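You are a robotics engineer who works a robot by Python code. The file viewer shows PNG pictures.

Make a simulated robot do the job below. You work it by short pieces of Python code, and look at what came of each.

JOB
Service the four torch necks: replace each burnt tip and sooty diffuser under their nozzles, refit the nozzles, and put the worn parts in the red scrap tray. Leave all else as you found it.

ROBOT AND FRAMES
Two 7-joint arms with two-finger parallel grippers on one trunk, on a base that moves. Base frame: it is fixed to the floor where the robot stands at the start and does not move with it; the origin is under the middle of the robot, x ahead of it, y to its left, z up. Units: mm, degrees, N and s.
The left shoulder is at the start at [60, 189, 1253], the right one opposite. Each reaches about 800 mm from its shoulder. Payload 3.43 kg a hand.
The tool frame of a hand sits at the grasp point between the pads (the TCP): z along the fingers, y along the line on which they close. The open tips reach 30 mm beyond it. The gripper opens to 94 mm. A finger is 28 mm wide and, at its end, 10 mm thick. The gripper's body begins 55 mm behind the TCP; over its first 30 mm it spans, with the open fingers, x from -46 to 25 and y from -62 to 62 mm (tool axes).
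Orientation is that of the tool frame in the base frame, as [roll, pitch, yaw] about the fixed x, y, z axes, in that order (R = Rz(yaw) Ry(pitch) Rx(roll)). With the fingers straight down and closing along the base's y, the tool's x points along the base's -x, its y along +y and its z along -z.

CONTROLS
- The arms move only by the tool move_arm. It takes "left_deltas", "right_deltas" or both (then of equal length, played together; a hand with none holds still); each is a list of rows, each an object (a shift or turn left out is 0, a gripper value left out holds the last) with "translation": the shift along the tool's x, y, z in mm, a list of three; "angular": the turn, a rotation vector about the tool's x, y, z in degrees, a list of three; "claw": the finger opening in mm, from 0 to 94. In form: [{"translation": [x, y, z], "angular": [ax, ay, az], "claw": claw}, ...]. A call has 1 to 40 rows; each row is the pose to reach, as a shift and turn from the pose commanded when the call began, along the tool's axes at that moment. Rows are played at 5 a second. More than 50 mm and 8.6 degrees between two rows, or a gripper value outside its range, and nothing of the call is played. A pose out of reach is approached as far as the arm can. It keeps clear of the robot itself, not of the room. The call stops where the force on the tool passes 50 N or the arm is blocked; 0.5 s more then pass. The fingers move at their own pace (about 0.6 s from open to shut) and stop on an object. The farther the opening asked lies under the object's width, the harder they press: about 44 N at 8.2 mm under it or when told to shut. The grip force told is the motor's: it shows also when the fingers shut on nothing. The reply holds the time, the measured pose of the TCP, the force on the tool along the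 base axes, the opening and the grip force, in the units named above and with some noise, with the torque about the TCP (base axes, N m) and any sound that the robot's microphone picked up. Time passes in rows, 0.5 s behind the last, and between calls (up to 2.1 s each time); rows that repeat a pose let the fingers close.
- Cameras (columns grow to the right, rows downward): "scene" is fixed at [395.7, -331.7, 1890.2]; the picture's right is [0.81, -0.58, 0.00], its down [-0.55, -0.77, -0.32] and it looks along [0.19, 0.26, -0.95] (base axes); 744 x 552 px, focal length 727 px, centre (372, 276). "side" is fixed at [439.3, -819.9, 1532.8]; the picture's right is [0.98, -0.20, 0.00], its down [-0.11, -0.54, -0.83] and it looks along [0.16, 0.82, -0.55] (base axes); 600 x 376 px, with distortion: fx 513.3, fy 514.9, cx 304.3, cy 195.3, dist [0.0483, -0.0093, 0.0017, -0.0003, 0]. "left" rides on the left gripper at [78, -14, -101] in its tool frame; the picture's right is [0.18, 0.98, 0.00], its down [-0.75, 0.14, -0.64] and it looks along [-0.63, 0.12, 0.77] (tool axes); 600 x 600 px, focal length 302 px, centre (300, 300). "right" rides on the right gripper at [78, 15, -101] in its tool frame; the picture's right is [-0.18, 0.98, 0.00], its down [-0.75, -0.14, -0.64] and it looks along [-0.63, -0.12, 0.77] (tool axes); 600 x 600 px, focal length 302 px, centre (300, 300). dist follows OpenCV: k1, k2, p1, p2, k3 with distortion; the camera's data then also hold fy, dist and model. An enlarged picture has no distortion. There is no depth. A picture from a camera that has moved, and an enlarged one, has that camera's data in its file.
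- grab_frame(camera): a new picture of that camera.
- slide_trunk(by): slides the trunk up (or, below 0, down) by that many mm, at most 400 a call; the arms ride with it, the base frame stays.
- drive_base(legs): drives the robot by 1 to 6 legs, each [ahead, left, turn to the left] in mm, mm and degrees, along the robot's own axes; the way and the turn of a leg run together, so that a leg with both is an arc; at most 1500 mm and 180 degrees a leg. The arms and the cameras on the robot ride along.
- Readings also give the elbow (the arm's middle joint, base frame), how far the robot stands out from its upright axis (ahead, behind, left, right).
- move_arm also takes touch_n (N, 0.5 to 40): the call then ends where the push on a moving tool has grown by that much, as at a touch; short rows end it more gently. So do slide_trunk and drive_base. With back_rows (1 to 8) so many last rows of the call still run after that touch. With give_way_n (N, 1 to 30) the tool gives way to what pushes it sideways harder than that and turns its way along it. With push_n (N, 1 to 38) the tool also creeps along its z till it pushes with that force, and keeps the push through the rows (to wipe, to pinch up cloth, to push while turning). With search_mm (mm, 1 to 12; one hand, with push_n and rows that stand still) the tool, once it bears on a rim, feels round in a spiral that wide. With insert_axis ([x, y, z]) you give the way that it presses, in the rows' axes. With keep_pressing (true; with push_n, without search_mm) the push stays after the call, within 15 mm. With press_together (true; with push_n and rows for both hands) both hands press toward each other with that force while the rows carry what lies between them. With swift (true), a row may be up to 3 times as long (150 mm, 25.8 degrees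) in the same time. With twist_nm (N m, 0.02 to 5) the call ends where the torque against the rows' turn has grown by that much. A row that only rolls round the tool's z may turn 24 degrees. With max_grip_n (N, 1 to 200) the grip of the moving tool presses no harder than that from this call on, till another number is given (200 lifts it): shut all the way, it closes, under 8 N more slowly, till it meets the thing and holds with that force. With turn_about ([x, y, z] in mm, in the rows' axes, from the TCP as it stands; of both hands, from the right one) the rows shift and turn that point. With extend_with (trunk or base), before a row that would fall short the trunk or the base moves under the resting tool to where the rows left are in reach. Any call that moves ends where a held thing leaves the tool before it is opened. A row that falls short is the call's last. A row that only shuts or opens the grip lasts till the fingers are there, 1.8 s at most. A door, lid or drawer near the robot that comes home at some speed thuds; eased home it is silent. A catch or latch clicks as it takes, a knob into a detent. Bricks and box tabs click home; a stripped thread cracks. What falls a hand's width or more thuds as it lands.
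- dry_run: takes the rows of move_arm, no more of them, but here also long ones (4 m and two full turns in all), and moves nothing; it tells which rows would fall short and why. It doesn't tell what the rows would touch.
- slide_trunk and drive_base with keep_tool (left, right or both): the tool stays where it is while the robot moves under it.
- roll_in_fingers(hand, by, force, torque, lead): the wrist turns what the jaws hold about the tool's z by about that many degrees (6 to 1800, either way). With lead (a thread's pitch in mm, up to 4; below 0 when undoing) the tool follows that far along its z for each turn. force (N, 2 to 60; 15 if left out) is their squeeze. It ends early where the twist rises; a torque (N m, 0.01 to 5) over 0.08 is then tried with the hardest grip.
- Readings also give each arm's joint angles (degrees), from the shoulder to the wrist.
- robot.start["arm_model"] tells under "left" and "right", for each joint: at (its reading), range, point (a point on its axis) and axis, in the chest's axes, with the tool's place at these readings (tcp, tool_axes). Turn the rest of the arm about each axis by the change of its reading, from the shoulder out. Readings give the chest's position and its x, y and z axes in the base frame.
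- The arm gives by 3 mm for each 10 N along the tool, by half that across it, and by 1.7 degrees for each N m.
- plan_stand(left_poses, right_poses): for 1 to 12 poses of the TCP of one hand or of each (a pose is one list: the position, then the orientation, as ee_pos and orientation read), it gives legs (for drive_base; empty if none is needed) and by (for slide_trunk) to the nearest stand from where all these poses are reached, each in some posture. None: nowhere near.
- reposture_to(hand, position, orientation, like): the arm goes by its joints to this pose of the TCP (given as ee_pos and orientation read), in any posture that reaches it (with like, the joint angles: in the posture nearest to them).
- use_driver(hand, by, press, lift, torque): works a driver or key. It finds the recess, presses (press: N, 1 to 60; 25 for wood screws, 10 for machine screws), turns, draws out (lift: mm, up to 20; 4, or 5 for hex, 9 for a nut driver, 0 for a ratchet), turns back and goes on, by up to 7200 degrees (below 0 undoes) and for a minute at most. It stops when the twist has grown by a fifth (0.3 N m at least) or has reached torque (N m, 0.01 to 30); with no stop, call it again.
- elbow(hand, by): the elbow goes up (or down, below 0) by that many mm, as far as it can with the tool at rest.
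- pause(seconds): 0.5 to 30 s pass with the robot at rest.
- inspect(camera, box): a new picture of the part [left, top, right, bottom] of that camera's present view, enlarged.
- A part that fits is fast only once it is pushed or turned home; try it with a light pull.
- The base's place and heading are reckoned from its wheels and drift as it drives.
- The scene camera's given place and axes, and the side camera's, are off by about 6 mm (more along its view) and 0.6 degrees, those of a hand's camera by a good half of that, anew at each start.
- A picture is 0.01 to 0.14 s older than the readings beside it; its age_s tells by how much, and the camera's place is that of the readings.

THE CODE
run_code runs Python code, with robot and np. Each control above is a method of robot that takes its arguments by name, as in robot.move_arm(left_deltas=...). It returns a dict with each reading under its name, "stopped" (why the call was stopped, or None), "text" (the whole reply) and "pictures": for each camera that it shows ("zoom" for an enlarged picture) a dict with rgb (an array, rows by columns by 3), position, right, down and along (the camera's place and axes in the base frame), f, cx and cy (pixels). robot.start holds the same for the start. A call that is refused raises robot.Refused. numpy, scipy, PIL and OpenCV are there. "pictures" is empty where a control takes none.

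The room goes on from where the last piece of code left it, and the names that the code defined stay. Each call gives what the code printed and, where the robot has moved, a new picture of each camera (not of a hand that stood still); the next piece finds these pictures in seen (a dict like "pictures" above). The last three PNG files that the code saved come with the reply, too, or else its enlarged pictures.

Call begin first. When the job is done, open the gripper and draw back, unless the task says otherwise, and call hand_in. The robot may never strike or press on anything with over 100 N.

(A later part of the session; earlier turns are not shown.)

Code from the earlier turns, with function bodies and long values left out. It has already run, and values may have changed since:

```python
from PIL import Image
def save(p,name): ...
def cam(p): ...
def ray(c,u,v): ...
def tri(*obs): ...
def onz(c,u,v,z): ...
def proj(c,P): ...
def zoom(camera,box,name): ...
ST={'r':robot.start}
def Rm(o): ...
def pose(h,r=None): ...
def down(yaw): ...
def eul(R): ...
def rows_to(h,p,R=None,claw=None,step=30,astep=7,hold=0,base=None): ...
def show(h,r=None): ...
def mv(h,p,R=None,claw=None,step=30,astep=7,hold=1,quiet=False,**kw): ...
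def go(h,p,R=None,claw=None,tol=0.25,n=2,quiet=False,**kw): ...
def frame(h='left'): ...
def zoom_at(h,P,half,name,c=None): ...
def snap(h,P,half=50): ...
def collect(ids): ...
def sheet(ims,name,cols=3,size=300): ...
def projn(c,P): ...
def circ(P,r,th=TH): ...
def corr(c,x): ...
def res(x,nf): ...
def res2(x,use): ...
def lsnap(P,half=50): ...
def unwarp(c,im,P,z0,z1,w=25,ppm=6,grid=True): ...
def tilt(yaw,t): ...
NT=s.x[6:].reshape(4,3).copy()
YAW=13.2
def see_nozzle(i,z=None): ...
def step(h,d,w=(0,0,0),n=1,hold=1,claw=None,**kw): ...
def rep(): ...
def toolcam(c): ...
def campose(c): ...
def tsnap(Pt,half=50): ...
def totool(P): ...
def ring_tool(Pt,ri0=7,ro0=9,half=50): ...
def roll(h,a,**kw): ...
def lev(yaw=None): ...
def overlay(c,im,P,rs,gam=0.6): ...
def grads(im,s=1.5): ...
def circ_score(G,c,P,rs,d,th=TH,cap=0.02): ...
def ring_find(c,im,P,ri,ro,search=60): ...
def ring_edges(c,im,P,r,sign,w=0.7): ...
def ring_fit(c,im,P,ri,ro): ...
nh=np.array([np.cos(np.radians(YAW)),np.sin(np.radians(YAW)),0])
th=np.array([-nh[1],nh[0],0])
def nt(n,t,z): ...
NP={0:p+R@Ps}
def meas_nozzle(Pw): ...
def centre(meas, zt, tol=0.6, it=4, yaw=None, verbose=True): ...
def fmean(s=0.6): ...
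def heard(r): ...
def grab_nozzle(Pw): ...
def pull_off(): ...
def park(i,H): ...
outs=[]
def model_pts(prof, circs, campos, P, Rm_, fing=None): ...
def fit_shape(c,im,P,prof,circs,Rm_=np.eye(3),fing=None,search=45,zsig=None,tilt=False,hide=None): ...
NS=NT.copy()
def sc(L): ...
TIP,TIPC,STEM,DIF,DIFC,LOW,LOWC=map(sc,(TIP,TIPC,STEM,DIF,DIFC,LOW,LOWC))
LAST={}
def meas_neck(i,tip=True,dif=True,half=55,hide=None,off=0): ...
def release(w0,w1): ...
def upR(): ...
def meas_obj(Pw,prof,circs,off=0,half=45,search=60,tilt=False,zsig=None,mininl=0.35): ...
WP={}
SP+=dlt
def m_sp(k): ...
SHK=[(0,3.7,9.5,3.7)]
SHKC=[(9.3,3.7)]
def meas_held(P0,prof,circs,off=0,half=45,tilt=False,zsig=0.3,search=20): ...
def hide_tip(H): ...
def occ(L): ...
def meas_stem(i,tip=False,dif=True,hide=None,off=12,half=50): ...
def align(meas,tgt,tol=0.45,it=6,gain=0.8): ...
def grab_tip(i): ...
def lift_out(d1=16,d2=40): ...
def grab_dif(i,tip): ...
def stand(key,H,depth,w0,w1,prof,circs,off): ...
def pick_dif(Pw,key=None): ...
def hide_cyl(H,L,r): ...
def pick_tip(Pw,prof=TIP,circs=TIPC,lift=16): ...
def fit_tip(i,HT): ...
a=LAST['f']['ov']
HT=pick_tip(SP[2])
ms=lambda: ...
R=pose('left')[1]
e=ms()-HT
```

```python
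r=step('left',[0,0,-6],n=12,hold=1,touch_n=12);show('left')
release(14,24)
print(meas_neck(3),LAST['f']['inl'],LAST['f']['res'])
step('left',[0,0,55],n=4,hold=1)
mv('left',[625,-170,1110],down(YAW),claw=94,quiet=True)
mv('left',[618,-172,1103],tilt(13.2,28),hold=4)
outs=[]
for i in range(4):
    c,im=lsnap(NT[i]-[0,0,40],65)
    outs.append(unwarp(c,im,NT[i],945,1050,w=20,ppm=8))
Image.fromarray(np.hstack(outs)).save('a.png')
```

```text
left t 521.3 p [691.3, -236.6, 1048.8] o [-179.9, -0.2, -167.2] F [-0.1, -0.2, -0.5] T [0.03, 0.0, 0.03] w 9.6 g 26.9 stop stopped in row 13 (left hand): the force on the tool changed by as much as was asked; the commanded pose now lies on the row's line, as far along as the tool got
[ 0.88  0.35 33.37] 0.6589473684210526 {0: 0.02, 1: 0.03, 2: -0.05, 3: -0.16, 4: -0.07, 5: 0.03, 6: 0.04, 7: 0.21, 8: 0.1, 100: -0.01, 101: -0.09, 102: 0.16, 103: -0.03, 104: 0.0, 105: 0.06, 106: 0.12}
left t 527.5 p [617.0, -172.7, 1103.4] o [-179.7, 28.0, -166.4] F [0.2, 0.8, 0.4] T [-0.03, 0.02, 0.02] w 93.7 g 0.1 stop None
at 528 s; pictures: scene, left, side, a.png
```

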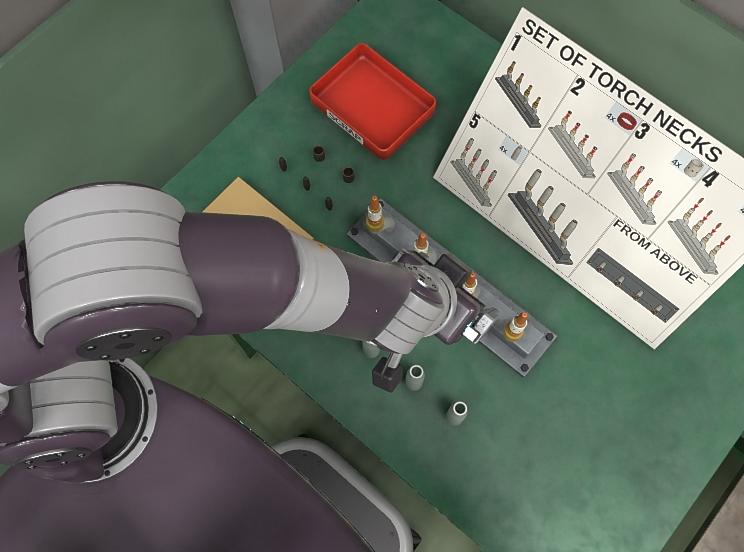

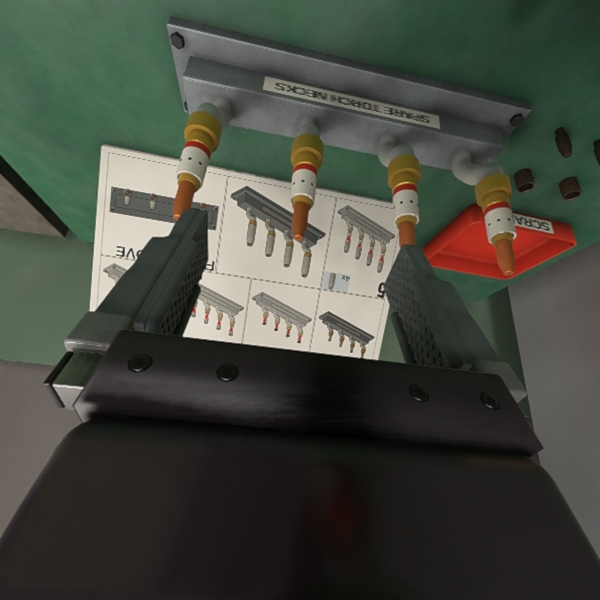

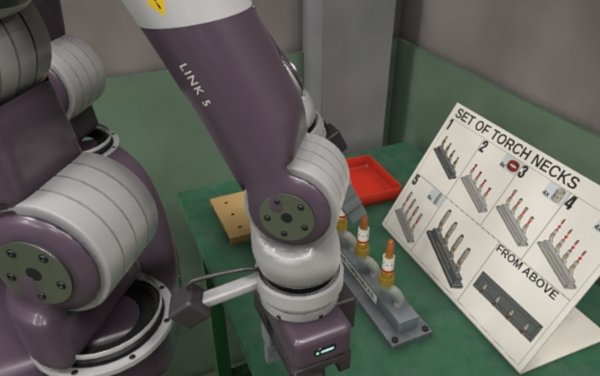

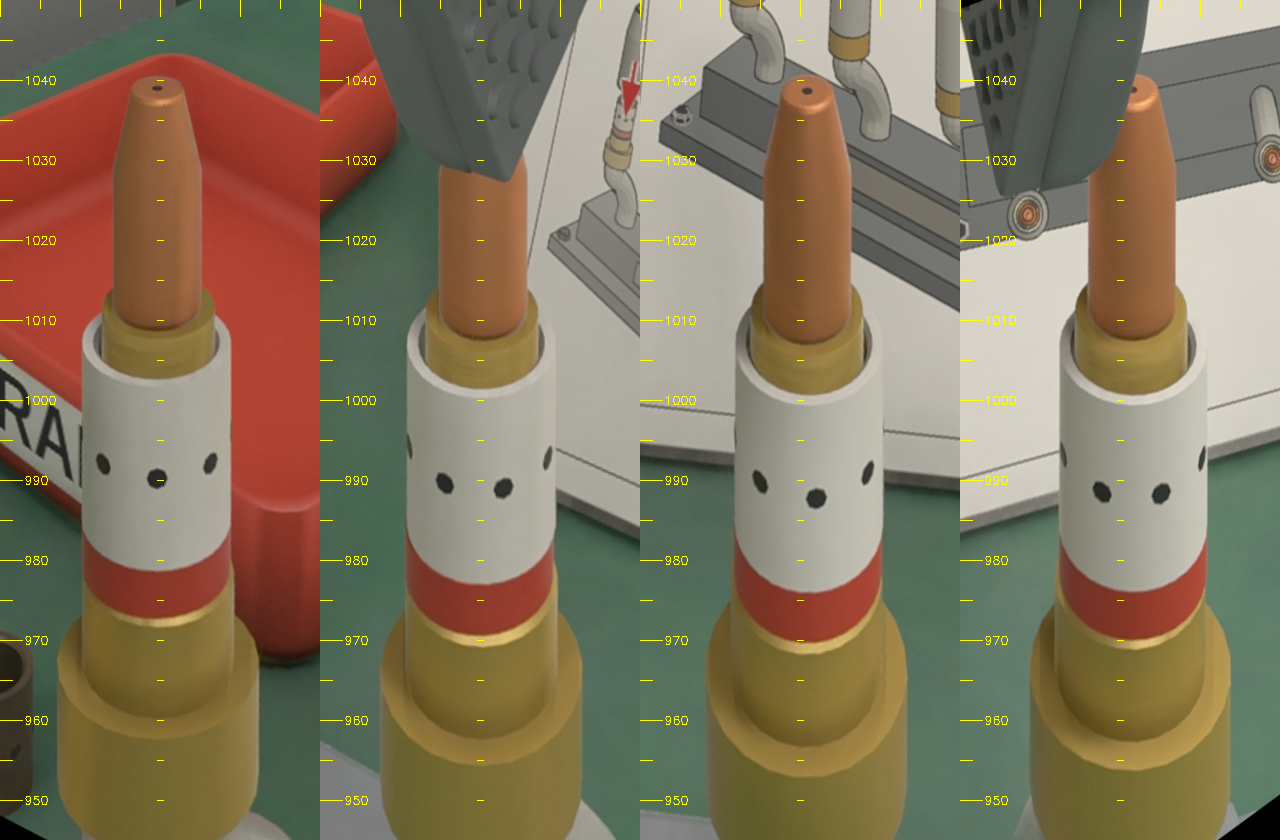

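```python
NZ=[(0,8.95,23,12.35),(23,12.35,72.6,12.35)];NZC=[(0,8.95),(0,7.05),(72.6,12.35)]
def pick_nozzle(i):
    p,R=pose('left')
    mv('left',[NP[i][0],NP[i][1],max(p[2],1100)],down(YAW),claw=42,quiet=True)
    H=grab_nozzle(NP[i])
    r=step('left',[0,0,10],n=5,hold=1,touch_n=6);assert not r['stopped']
    mv('left',[NP[i][0],NP[i][1],1125],down(YAW),hold=2,quiet=True)
    P,Ps,q,c,im,cw=ring_tool(H);H=(P+Ps)/2
    f=meas_held(H,NZ,NZC,off=28,half=75,tilt=True,zsig=0.1);print('top',H,'fit',f['P'],f['tilt'],f['inl'],f['res'])
    B=f['P']+f['R']@np.array([0,0,72.6]);print('bottom',B)
    return H,B
mv('left',[600,-220,1110],down(YAW),quiet=True)
H,B=pick_nozzle(3);a=LAST['f']['ov']
def over_neck(i,H,B):
    mv('left',NS[i]+[0,0,B[2]+26.5+25],down(YAW),hold=2,quiet=True)
    ms=lambda:meas_stem(i,tip=True,hide=hide_cyl(B-[0,0,60],60,13),off=20)
    align(ms,B+[0,0,31],tol=0.8,it=2)
    e=align(ms,B+[0,0,3],tol=0.45,it=6)
    return ms,e
ms,e=over_neck(3,H,B)
sheet([a,LAST['f']['ov']],'a.png',2,600)
```

```text
off [ 0.47  0.66 46.78]
  off [ 1.23  1.46 -0.23]
  off [ 1.22  1.46 28.78]
  off [ 0.12 -0.77 -0.37]
  off [ 0.09 -0.81 -0.18]
  off [ 0.   -0.13 -0.56]
left t 540.0 p [578.1, -272.8, 897.5] o [179.8, -0.1, -166.5] F [-0.3, 0.4, 0.5] T [0.02, -0.03, 0.0] w 24.8 g 26.4 stop None
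held [  0.    -0.15 -25.26]
top [  0.18  -0.2  -25.45] fit [  0.21  -0.2  -25.45] [-0.17 -0.2 ] 0.83203125 {0: 0.04, 1: -0.02, 2: 0.02, 100: -0.0, 101: 0.02}
bottom [-0.04  0.02 47.15]
  off [-0.98 -0.5  20.62] size/z [-1.38 99.67] [-0.65 97.87] 0.57
  off [ 0.06  0.85 -0.73] size/z [-0.15 77.81] [ 0.2  77.02] 0.73
  off [ 0.35 -0.25 -0.45] size/z [ 0.24 77.86] [ 0.39 77.53] 0.66
  off [ 0.36 -0.25 27.54] size/z [ 0.25 77.85] [ 0.39 77.53] 0.66
  off [-0.03 -0.41  0.02] size/z [-0.25 50.52] [ 0.11 49.83] 0.77
at 549 s; pictures: scene, left, side, a.png
```

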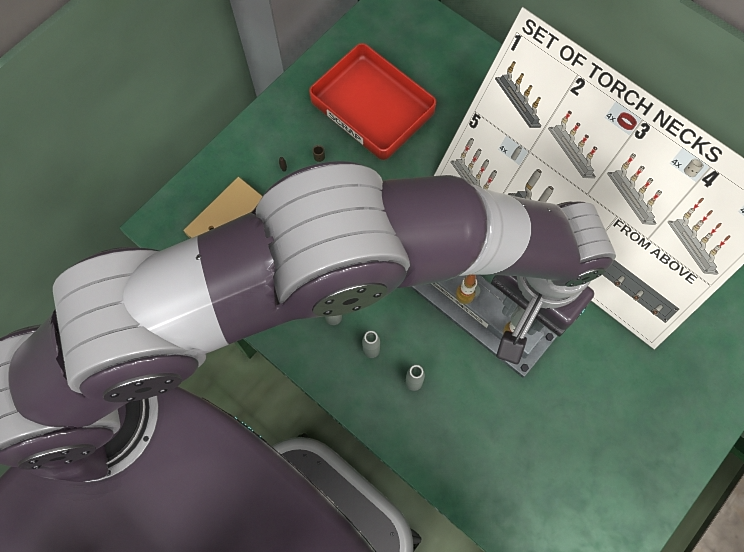

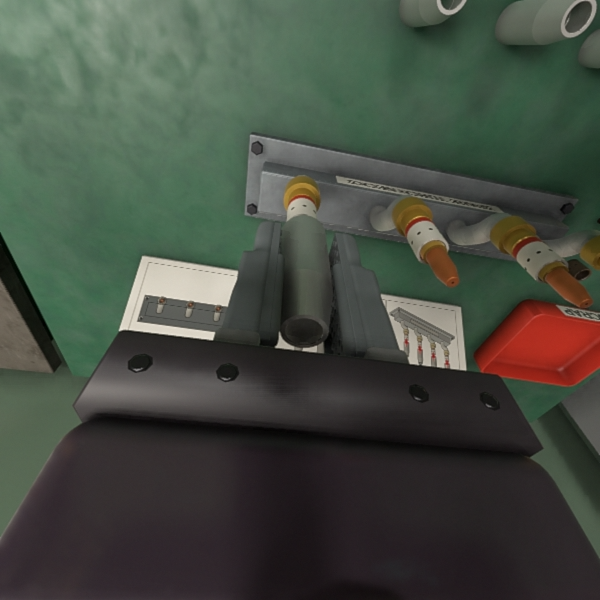

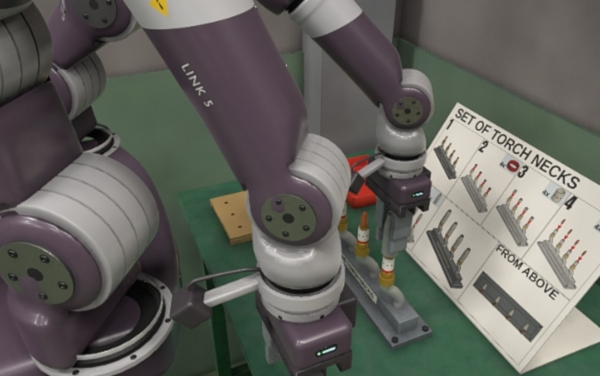

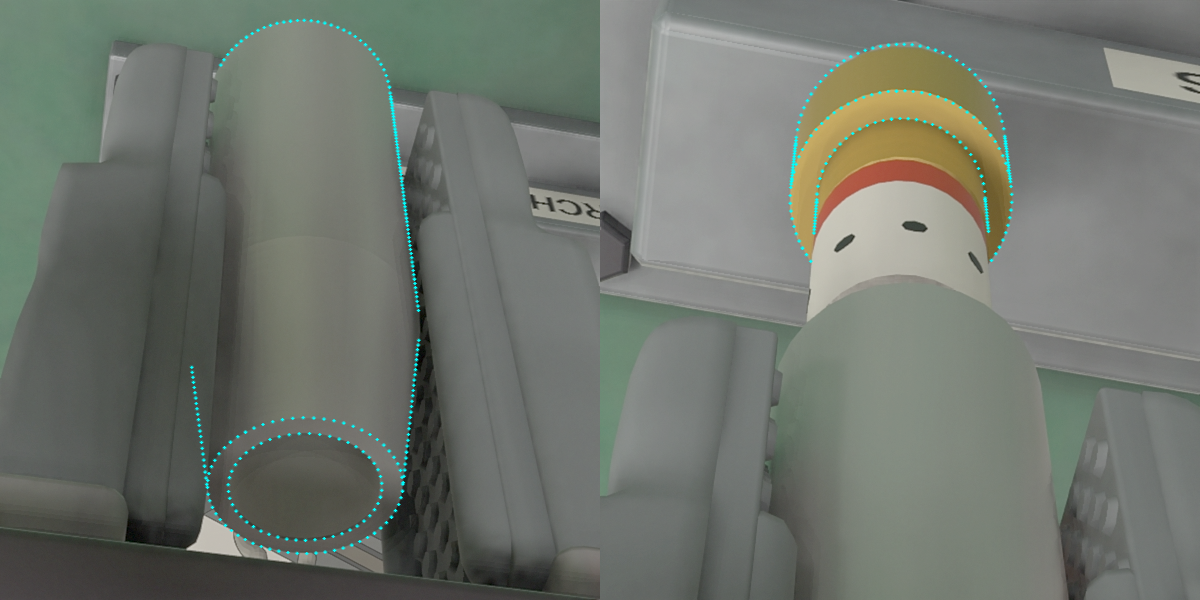

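```python
def gap(ms,B):
    e=ms()-B;e[2]+=44.0;return e
r=step('left',[0,0,-14],n=12,hold=1,touch_n=5);show('left');print(heard(r)[:-1],gap(ms,B))
if not r['stopped']:
    r=step('left',[0,0,-38],n=30,hold=1,touch_n=5);show('left');print(heard(r),gap(ms,B))
Image.fromarray(LAST['f']['ov']).save('a.png')
```

```text
left t 552.0 p [690.7, -234.8, 1050.1] o [-179.9, 0.1, -166.8] F [-0.3, -0.7, -1.1] T [-0.01, 0.0, -0.03] w 24.8 g 26.8 stop None
[] [ 0.58 -0.77 32.62]
left t 557.2 p [691.3, -237.2, 1025.4] o [-179.9, 0.0, -166.8] F [0.0, -0.2, -0.8] T [0.03, 0.06, 0.01] w 24.8 g 26.0 stop stopped in row 23 (left hand): the force on the tool changed by as much as was asked; the commanded pose now lies on the row's line, as far along as the tool got
["stopped in row 23 (left hand): the force on the tool changed by as much as was asked; the commanded pose now lies on the row's line, as far along as the tool got"] [ 0.1  -0.11  8.  ]
at 557 s; pictures: scene, left, side, a.png
```

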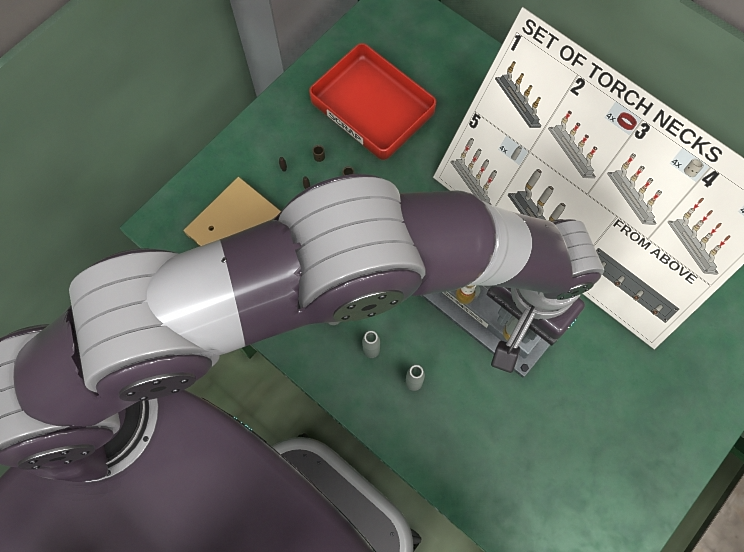

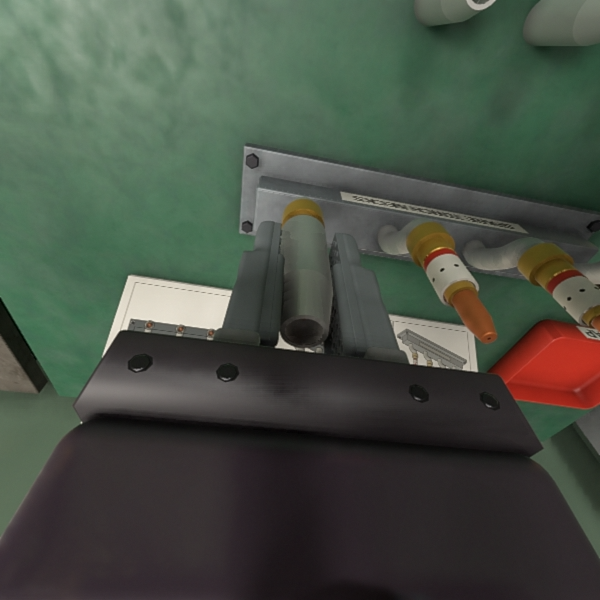

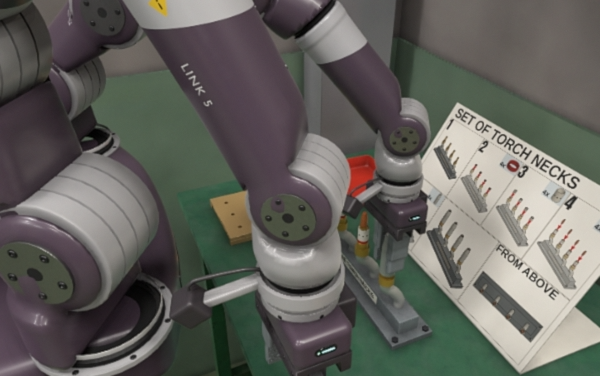

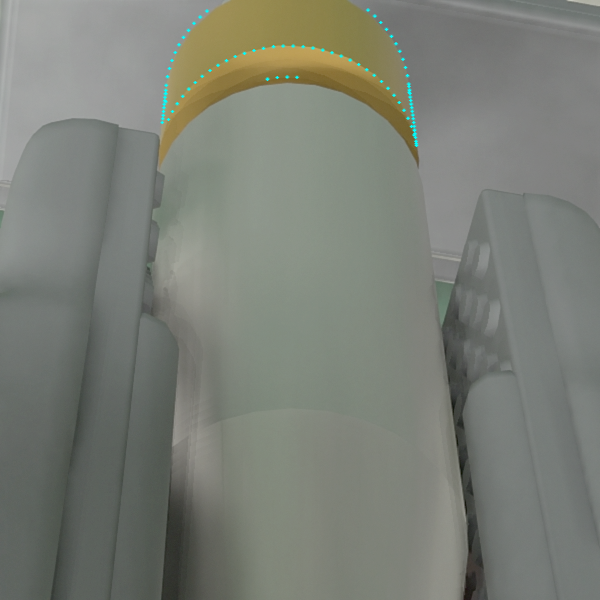

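```python
r=step('left',[0,0,-17],n=20,hold=1,touch_n=22);show('left');print(heard(r))
print(meas_nozzle(NT[3]),H)
c,im,cw=tsnap(np.array([0,0,40.]),50);Image.fromarray((255*(im/255.)**0.6).astype(np.uint8)).save('a.png')
```

```text
left t 561.5 p [691.1, -236.9, 1016.5] o [-179.9, 0.4, -166.7] F [-3.1, 2.1, 17.8] T [0.12, 0.06, 0.04] w 24.8 g 25.8 stop None
['heard: snap']
[  0.32  -0.26 -25.74] [  0.18  -0.2  -25.45]
at 562 s; pictures: scene, left, side, a.png
```

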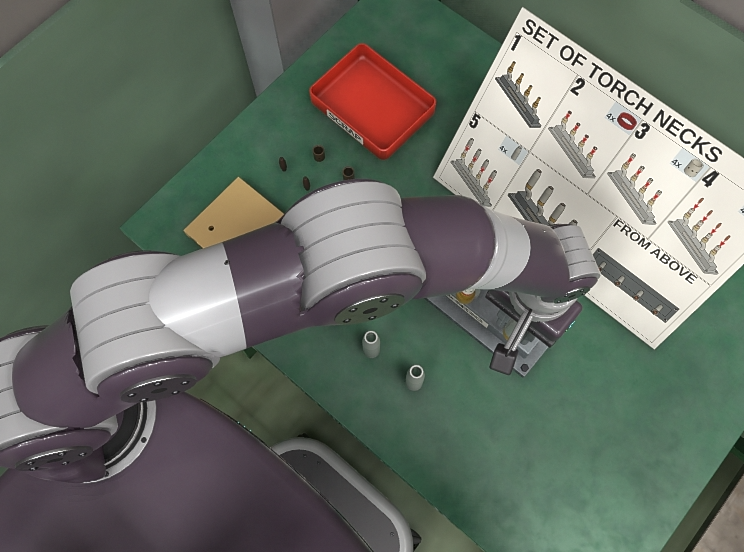

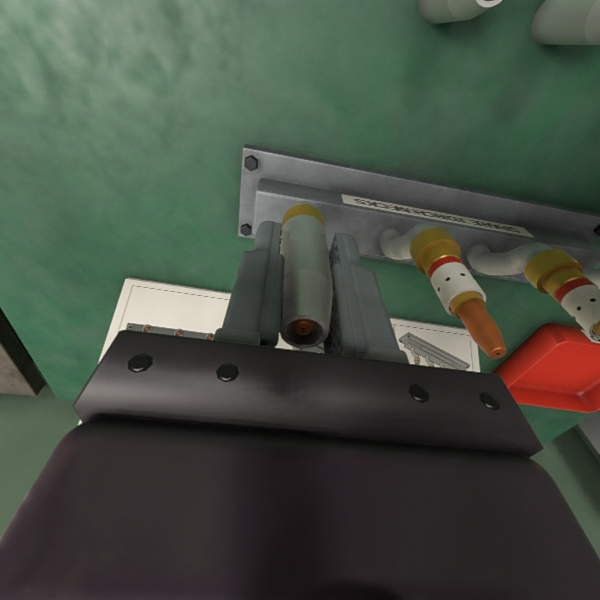

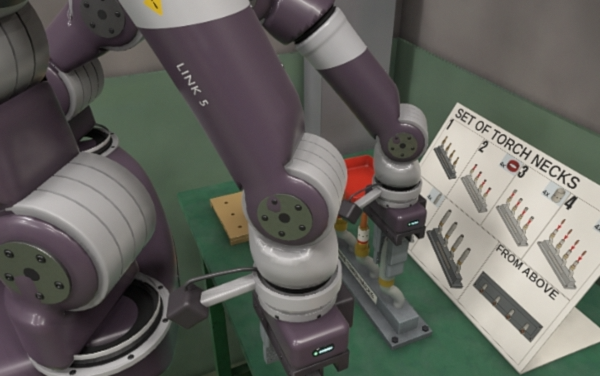

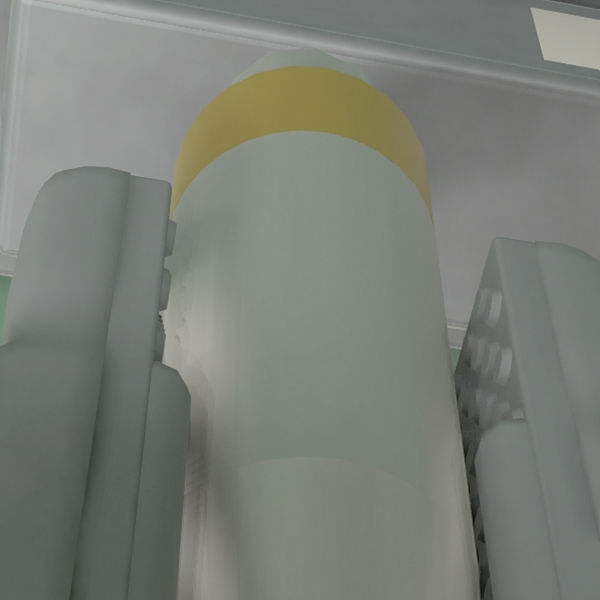

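```python
def let_go_nozzle():
    fz=ST['r']['left_contact_force'][2]
    if fz>5:
        r=step('left',[0,0,0.25*(fz-3)],n=3,hold=1);show('left');print(heard(r))
    release(30,42)
    r=step('left',[0,0,85],n=6,hold=1,touch_n=6);assert not r['stopped'];print(heard(r))
let_go_nozzle()
def seat_nozzle(i,H,B):
    ms,e=over_neck(i,H,B);assert np.hypot(*e[:2])<0.9
    r=step('left',[0,0,-14],n=12,hold=1,touch_n=5);g=gap(ms,B);print(g,r['stopped']);assert not r['stopped']
    r=step('left',[0,0,-34],n=27,hold=1,touch_n=5);show('left');g=gap(ms,B);print(g);assert g[2]<9.5 and np.hypot(*g[:2])<0.8
    r=step('left',[0,0,-(g[2]+9)],n=20,hold=1,touch_n=22);show('left');print(heard(r))
    print(meas_nozzle(NT[i]),H)
    c,im,cw=tsnap(np.array([0,0,40.]),50);return r,(255*(im/255.)**0.6).astype(np.uint8)
H,B=pick_nozzle(2)
r,im=seat_nozzle(2,H,B);Image.fromarray(im).save('a.png')
```

```text
left t 562.4 p [691.1, -236.9, 1016.5] o [-179.9, 0.2, -166.8] F [-3.5, -1.0, 11.2] T [0.06, 0.03, 0.02] w 24.8 g 26.0 stop None
[]
[]
  off [ 0.78  0.49 45.7 ]
  off [-2.29  1.25  0.01]
  off [ 0.72 -0.92 27.39]
  off [-0.34  0.29  0.65]
left t 579.5 p [562.7, -198.1, 899.2] o [-179.6, 0.3, -166.5] F [-1.5, 0.9, -1.1] T [0.02, 0.01, 0.01] w 24.9 g 26.4 stop None
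held [ -0.23  -0.13 -23.  ]
top [  0.11  -0.21 -23.36] fit [  0.18  -0.22 -23.36] [-0.3 -0.1] 0.8023255813953488 {0: 0.02, 1: -0.02, 2: 0.0, 100: 0.02, 101: 0.02}
bottom [ 0.05  0.16 49.24]
  off [-1.93  0.08 23.51] size/z [ -1.74 103.41] [ -2.01 104.08] 0.73
  off [ 0.96  1.76 -1.43] size/z [ 1.01 78.83] [ 1.03 78.79] 0.75
  off [ 0.76 -0.81 -0.22] size/z [ 0.76 80.14] [ 0.86 79.9 ] 0.77
  off [ 0.76 -0.8  27.81] size/z [ 0.75 80.19] [ 0.87 79.9 ] 0.76
  off [-0.58 -1.13  0.71] size/z [-0.51 52.91] [-0.54 52.97] 0.76
  off [0.26 0.68 0.35] size/z [ 0.26 52.7 ] [ 0.38 52.47] 0.79
  off [-0.24 -0.38 -0.72] size/z [-0.37 51.87] [ 0.01 51.15] 0.78
[-0.39 -0.11 32.87] None
left t 598.2 p [672.7, -158.4, 1026.7] o [179.7, -0.2, -166.9] F [0.3, -0.4, -1.4] T [0.02, 0.0, -0.01] w 24.9 g 26.1 stop stopped in row 23 (left hand): the force on the tool changed by as much as was asked; the commanded pose now lies on the row's line, as far along as the tool got
[0.25 0.05 7.52]
left t 602.5 p [672.9, -158.6, 1019.1] o [179.9, 0.0, -166.9] F [-2.3, 2.9, 16.6] T [0.0, 0.05, -0.02] w 24.9 g 26.9 stop None
['heard: snap']
[  0.14  -0.14 -23.23] [  0.11  -0.21 -23.36]
at 603 s; pictures: scene, left, side, a.png
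```

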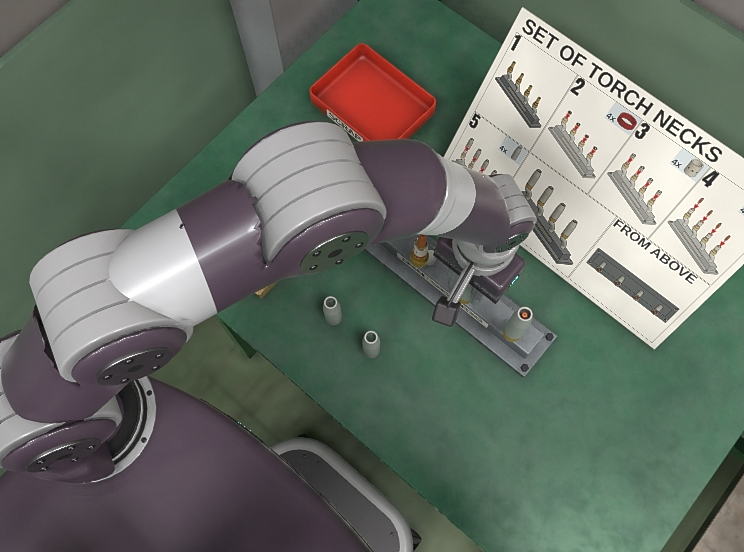

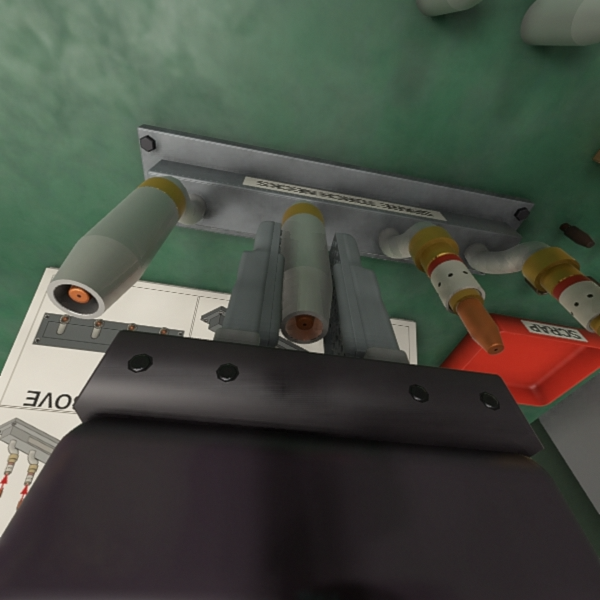

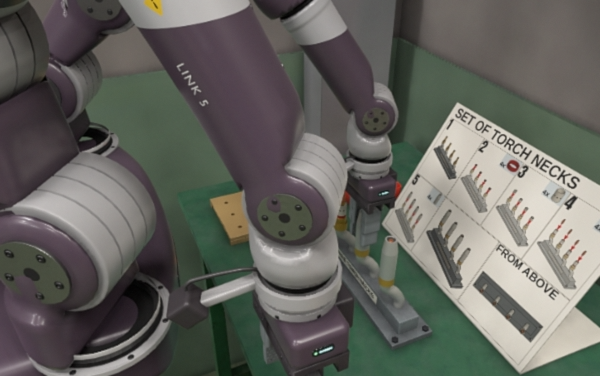

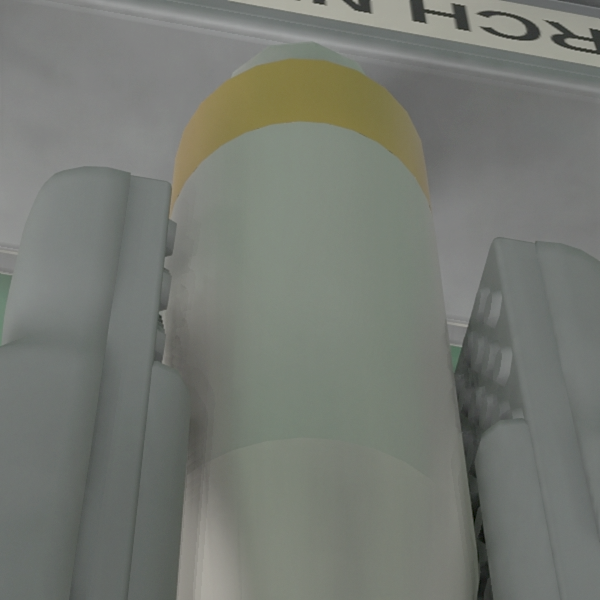

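```python
let_go_nozzle()
H,B=pick_nozzle(1)
r,im=seat_nozzle(1,H,B);Image.fromarray(im).save('a.png')
```

```text
left t 603.4 p [672.9, -158.6, 1019.1] o [179.9, 0.0, -166.9] F [-2.2, 0.3, 10.1] T [-0.03, 0.06, 0.01] w 24.9 g 26.7 stop None
[]
[]
  off [ 1.05 -2.14 45.28]
  off [ 0.15 -0.31 -0.72]
  off [ 0.16 -0.32 28.27]
  off [ 0.39 -0.47 -1.04]
left t 620.2 p [541.6, -124.7, 896.9] o [-180.0, -0.4, -166.7] F [-0.9, -0.3, 1.8] T [0.01, -0.01, -0.01] w 24.5 g 26.7 stop None
held [  1.32  -0.26 -25.29]
top [  1.41  -0.27 -25.39] fit [  1.4   -0.31 -25.38] [-0.25 -0.67] 0.8509803921568627 {0: 0.07, 1: -0.0, 2: 0.0, 100: -0.01, 101: 0.0}
bottom [ 0.55  0.01 47.21]
  off [-1.81 -1.1  24.19] size/z [ -1.12 102.05] [ -1.39 102.75] 0.67
  off [ 2.06 -0.33 -0.07] size/z [ 2.77 77.76] [ 2.45 78.52] 0.72
  off [-0.64  0.84 -0.21] size/z [-0.   77.82] [-0.16 78.18] 0.73
  off [-0.63  0.84 27.75] size/z [ 0.02 77.75] [-0.17 78.18] 0.73
  off [-0.36 -0.09 -0.84] size/z [ 0.19 49.37] [ 0.2  49.36] 0.78
[ 0.06 -0.39 32.46] None
left t 637.9 p [655.7, -80.2, 1024.9] o [-179.8, -0.2, -166.8] F [1.1, 1.6, -2.5] T [0.07, -0.04, 0.03] w 24.5 g 27.3 stop stopped in row 23 (left hand): the force on the tool changed by as much as was asked; the commanded pose now lies on the row's line, as far along as the tool got
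[-0.04 -0.1   8.29]
left t 642.7 p [655.3, -80.3, 1016.5] o [-179.8, -0.6, -166.8] F [-1.4, -0.4, 1.5] T [0.01, 0.11, -0.02] w 24.5 g 26.4 stop stopped in row 21 (left hand): the force on the tool changed by as much as was asked; the commanded pose now lies on the row's line, as far along as the tool got
['heard: snap', "stopped in row 21 (left hand): the force on the tool changed by as much as was asked; the commanded pose now lies on the row's line, as far along as the tool got"]
[  1.71  -0.31 -25.66] [  1.41  -0.27 -25.39]
at 643 s; pictures: scene, left, side, a.png
```

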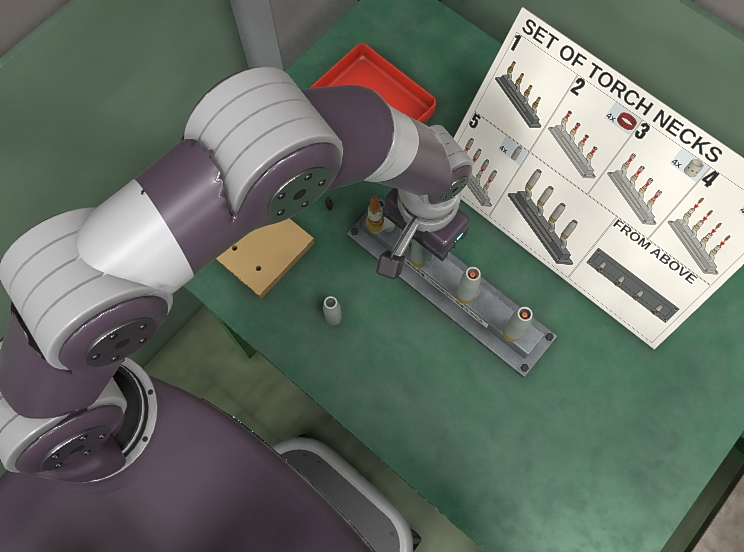

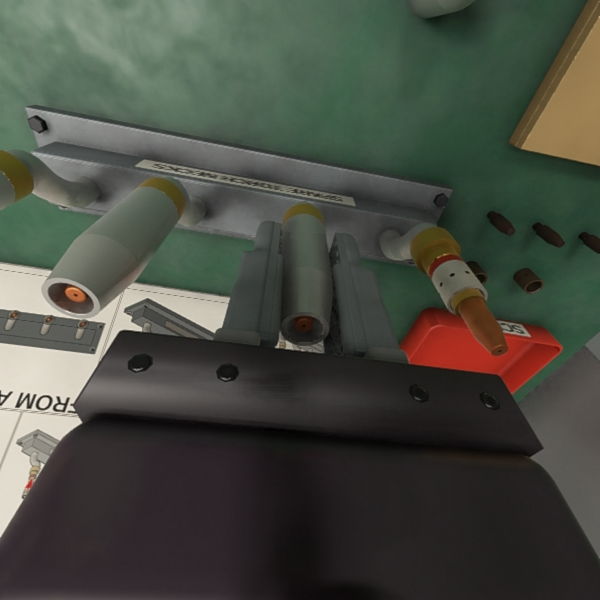

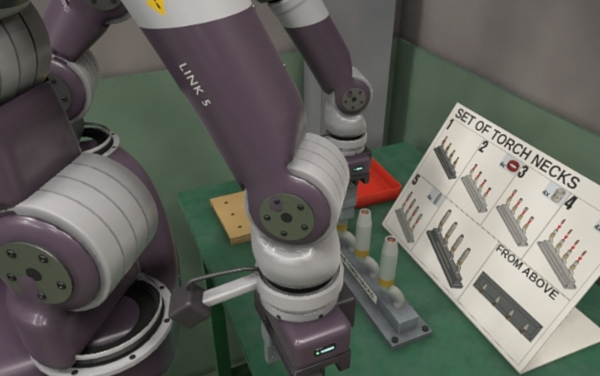

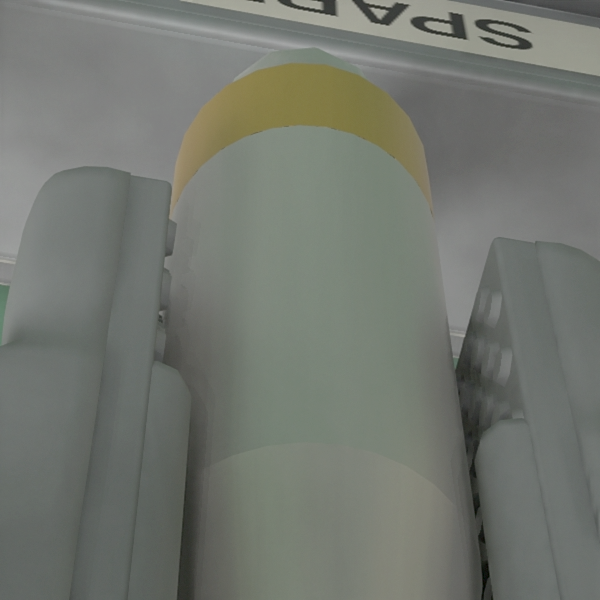

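```python
let_go_nozzle()
H,B=pick_nozzle(0)
r,im=seat_nozzle(0,H,B);Image.fromarray(im).save('a.png')
```

```text
[]
  off [ 0.72  1.66 44.12]
  off [-0.18 -0.73 -0.14]
  off [-0.2  -0.72 28.89]
  off [ 0.96  0.35 -0.41]
  off [ 0.52 -0.79 -1.2 ]
  off [-0.38  0.17 -2.02]
left t 661.6 p [524.0, -51.1, 897.7] o [180.0, -0.6, -167.1] F [-0.3, -0.7, -0.2] T [0.03, 0.02, -0.01] w 24.5 g 26.5 stop None
held [  0.03  -0.22 -24.25]
top [  0.19  -0.25 -24.43] fit [  0.18  -0.29 -24.42] [-0.23 -0.58] 0.8149606299212598 {0: 0.05, 1: -0.01, 2: -0.0, 100: 0.0, 101: 0.0}
bottom [-0.54  0.   48.18]
  off [-1.03 -0.45 22.55] size/z [ -1.69 102.02] [ -1.45 101.43] 0.62
  off [ 0.92  0.46 -0.42] size/z [ 0.32 78.88] [ 0.43 78.63] 0.73
  off [ 0.67 -0.73 -0.67] size/z [ 0.01 78.78] [ 0.25 78.23] 0.71
  off [ 0.68 -0.73 27.34] size/z [ 0.01 78.8 ] [ 0.26 78.23] 0.7
  off [-0.78 -0.31  0.27] size/z [-1.25 51.3 ] [-1.4  51.59] 0.8
  off [-0.84 -0.23  0.37] size/z [-1.3 51.4] [-1.46 51.69] 0.78
  off [0.99 0.09 0.47] size/z [ 0.31 51.92] [ 0.58 51.38] 0.82
  off [-0.81  0.28  0.06] size/z [-1.52 51.56] [-1.18 50.92] 0.82
  off [-0.45 -0.24  1.18] size/z [-0.94 52.27] [-1.04 52.45] 0.81
  off [-0.58 -0.09 -0.2 ] size/z [-1.14 51.02] [-1.1  50.94] 0.82
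[ 0.44  0.04 32.87] None
left t 683.8 p [634.7, -3.0, 1026.2] o [180.0, 0.0, -166.8] F [1.9, 0.0, -2.0] T [0.06, -0.05, 0.0] w 24.5 g 26.5 stop stopped in row 23 (left hand): the force on the tool changed by as much as was asked; the commanded pose now lies on the row's line, as far along as the tool got
[-0.2  -0.02  8.02]
left t 688.7 p [635.9, -2.5, 1018.1] o [-179.9, -0.4, -166.8] F [-2.0, -1.6, 1.1] T [-0.06, 0.17, 0.0] w 24.5 g 26.7 stop stopped in row 21 (left hand): the force on the tool changed by as much as was asked; the commanded pose now lies on the row's line, as far along as the tool got
['heard: snap', "stopped in row 21 (left hand): the force on the tool changed by as much as was asked; the commanded pose now lies on the row's line, as far along as the tool got"]
[  0.32  -0.26 -24.55] [  0.19  -0.25 -24.43]
at 689 s; pictures: scene, left, side, a.png
```

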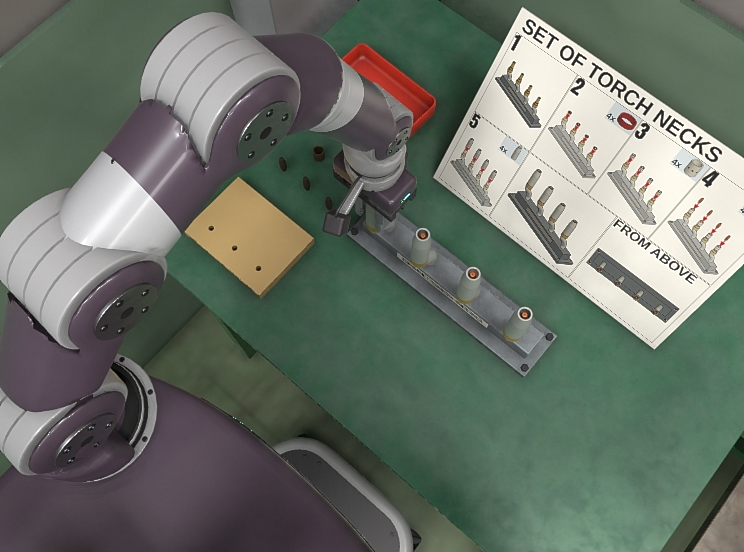

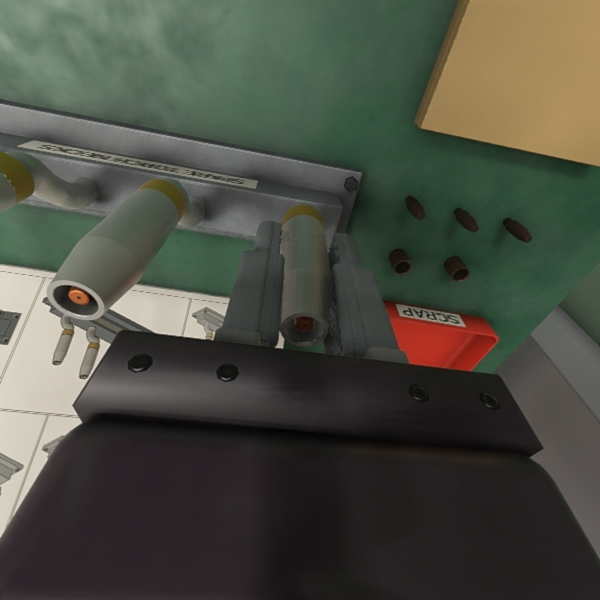

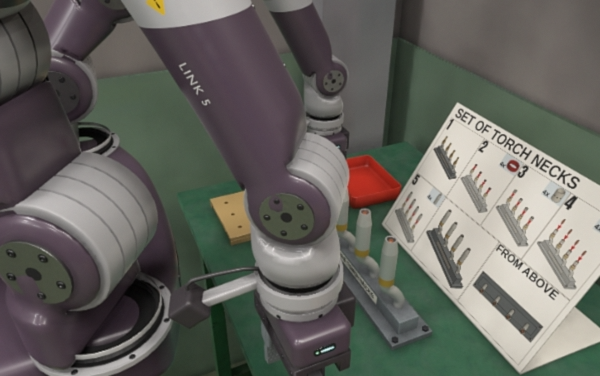

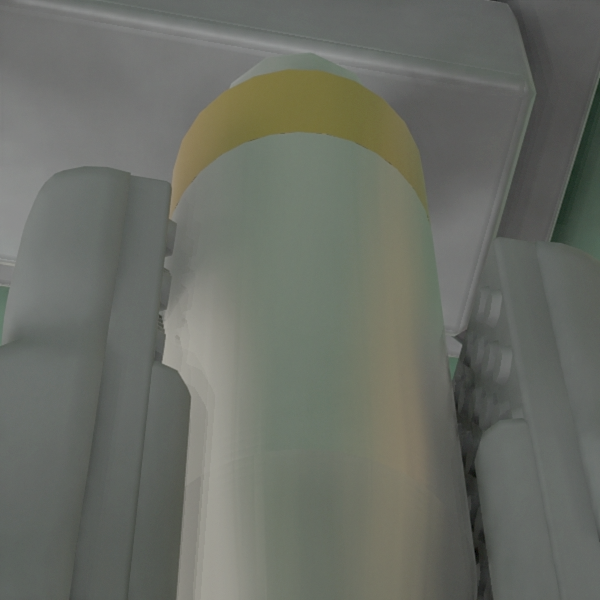

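```python
let_go_nozzle()
mv('left',nt(690,-20,1105),down(YAW),claw=94,hold=3,quiet=True)
c1,im1=lsnap(nt(795,15,880),125);Image.fromarray(im1).save('a.png')
mv('left',nt(700,10,990),down(YAW),hold=3)
c2,im2=lsnap(nt(795,15,880),150);Image.fromarray(im2).save('b.png')
for n,t in[(760,-25),(770,0),(770,40),(785,-25),(785,10)]:
    print(n,t,robot.dry_run(left_deltas=rows_to('left',nt(n,t,960),down(YAW)))['text'],'|',robot.dry_run(left_deltas=rows_to('left',nt(n,t,890),down(YAW)))['text'])
```

```text
[]
left t 697.7 p [676.2, 171.8, 991.7] o [179.9, -0.3, -166.8] F [1.0, 0.1, 0.0] T [-0.02, 0.02, -0.02] w 93.8 g 0.0 stop None
760 -25 every row is in reach | every row is in reach
770 0 left hand would fall short: row 3 (row 3: joint 6 at its end (1 is at the shoulder); short by 12.0 mm and 0.0 degrees; no clear posture reaches the last pose from here; it does with the base 100.0 mm ahead and 0.0 to the left; it does with the tool turned by [13.0, -8.0, 0.0] degrees about the base axes; with extend_with the robot looks for a place from which the rows are in reach) | left hand would fall short: row 5 (row 5: joint 6 at its end (1 is at the shoulder); short by 20.0 mm and 0.0 degrees; no clear posture reaches the last pose from here; it does with the base 100.0 mm ahead and 0.0 to the left; it does with the tool turned by [3.0, -15.0, 0.0] degrees about the base axes; with extend_with the robot looks for a place from which the rows are in reach)
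770 40 left hand would fall short: row 3 (row 3: joint 6 at its end (1 is at the shoulder); short by 23.0 mm and 0.0 degrees; no clear posture reaches the last pose from here; it does with the base 100.0 mm ahead and 0.0 to the left; it does with the tool turned by [13.0, -8.0, 0.0] degrees about the base axes; with extend_with the robot looks for a place from which the rows are in reach) | left hand would fall short: row 4, 5 (row 4: joint 6 at its end (1 is at the shoulder); short by 8.0 mm and 0.0 degrees; no clear posture reaches the last pose from here; it does with the base 100.0 mm ahead and 0.0 to the left; it does with the tool turned by [26.0, -16.0, 0.0] degrees about the base axes; with extend_with the robot looks for a place from which the rows are in reach)
785 -25 left hand would fall short: row 4 (row 4: joint 6 at its end (1 is at the shoulder); short by 26.0 mm and 0.0 degrees; no clear posture reaches the last pose from here; it does with the base 100.0 mm ahead and 0.0 to the left; it does with the tool turned by [13.0, -8.0, 0.0] degrees about the base axes; with extend_with the robot looks for a place from which the rows are in reach) | left hand would fall short: row 4, 5 (row 4: joint 6 at its end (1 is at the shoulder); short by 7.0 mm and 0.0 degrees; no clear posture reaches the last pose from here; it does with the base 100.0 mm ahead and 0.0 to the left; it does with the tool turned by [26.0, -16.0, 0.0] degrees about the base axes; with extend_with the robot looks for a place from which the rows are in reach)
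785 10 left hand would fall short: row 3, 4 (row 3: joint 6 at its end (1 is at the shoulder); short by 8.0 mm and 0.0 degrees; no clear posture reaches the last pose from here; it does with the base 100.0 mm ahead and 0.0 to the left; it does with the tool turned by [3.0, -15.0, 0.0] degrees about the base axes; with extend_with the robot looks for a place from which the rows are in reach) | left hand would fall short: row 4, 5 (row 4: joint 6 at its end (1 is at the shoulder); short by 16.0 mm and 0.0 degrees; no clear posture reaches the last pose from here; it does with the base 100.0 mm ahead and 0.0 to the left; it does with the tool turned by [26.0, -16.0, 0.0] degrees about the base axes; with extend_with the robot looks for a place from which the rows are in reach)
at 698 s; pictures: scene, left, side, a.png, b.png
```

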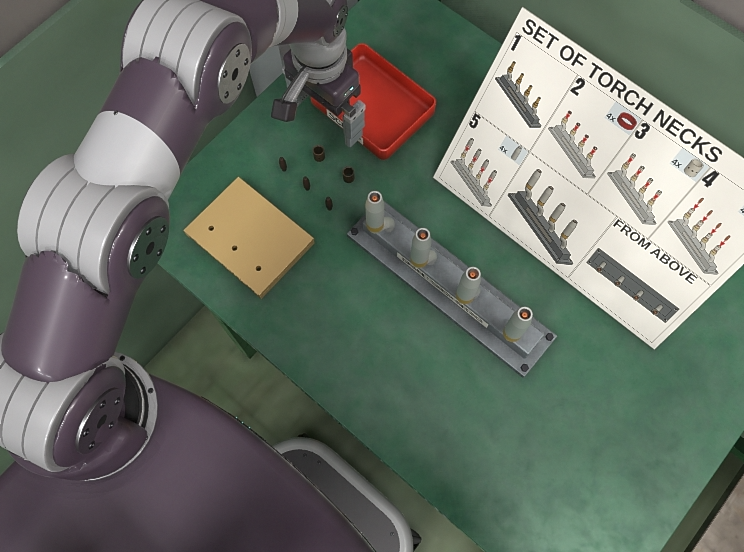

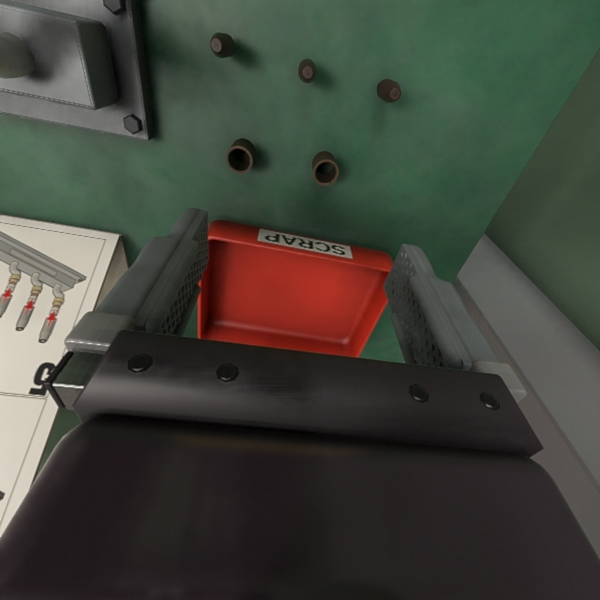

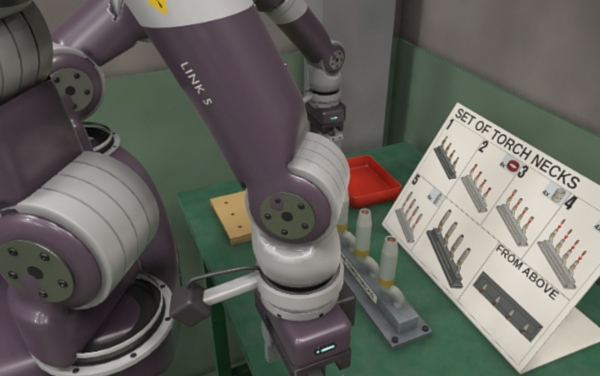

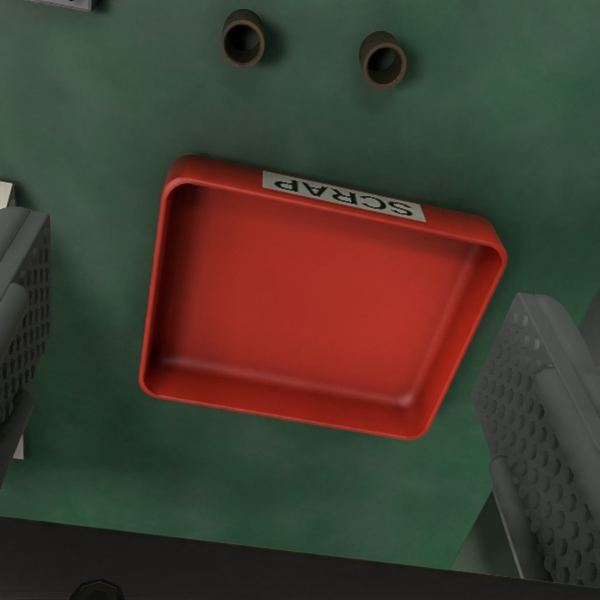

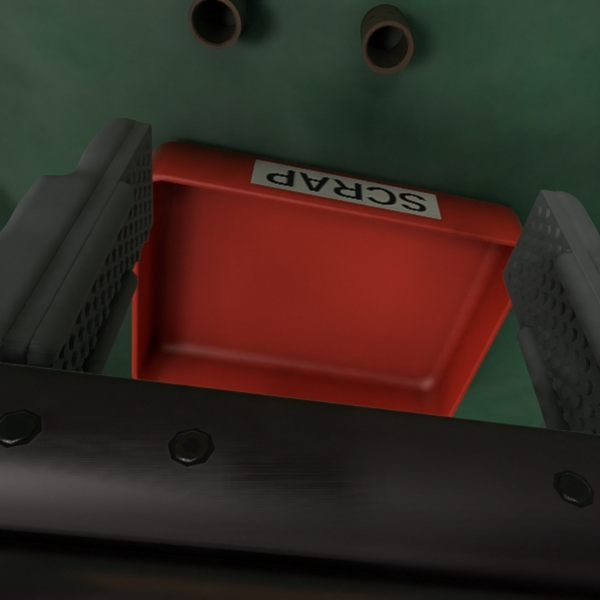

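```python
def tn(P):return np.array([P@nh,P@th,P[2]])
for a_,b_ in[((262,187),(251,183)),((426,222),(441,219)),((263,170),(255,160))]:
    P,e=tri((c1,*a_),(c2,*b_));print(tn(P),e)
for uv in[(163,175),(512,247),(424,443),(136,394)]:print(tn(onz(c1,*uv,885)))
for n,t,a in[(790,-30,15),(790,10,15),(790,50,20),(775,-10,15),(775,35,15)]:
    print(n,t,robot.dry_run(left_deltas=rows_to('left',nt(n,t,960),tilt(YAW,a)))['text'][:90],'|',robot.dry_run(left_deltas=rows_to('left',nt(n,t,885),tilt(YAW,a)))['text'][:90])
print(WP)
```

```text
[748.4  -15.49 867.95] [0.07, 0.07]
[751.78  68.02 867.7 ] [0.29, 0.29]
[746.46 -15.55 851.24] [0.19, 0.19]
[743.95 -61.33 885.  ]
[749.57 107.31 885.  ]
[878.83 104.97 885.  ]
[871.84 -66.17 885.  ]
790 -30 every row is in reach | every row is in reach
790 10 every row is in reach | every row is in reach
790 50 every row is in reach | every row is in reach
775 -10 every row is in reach | every row is in reach
775 35 every row is in reach | every row is in reach
{'t0': array([620.92,  98.33, 859.3 ]), 't1': array([613.24, 147.52, 859.3 ]), 'd1': array([676.33, 123.74, 871.2 ]), 'd2': array([659.11, 182.9 , 871.2 ]), 't3': array([601.58, 196.49, 859.3 ])}
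at 698 s; pictures: scene, side
```

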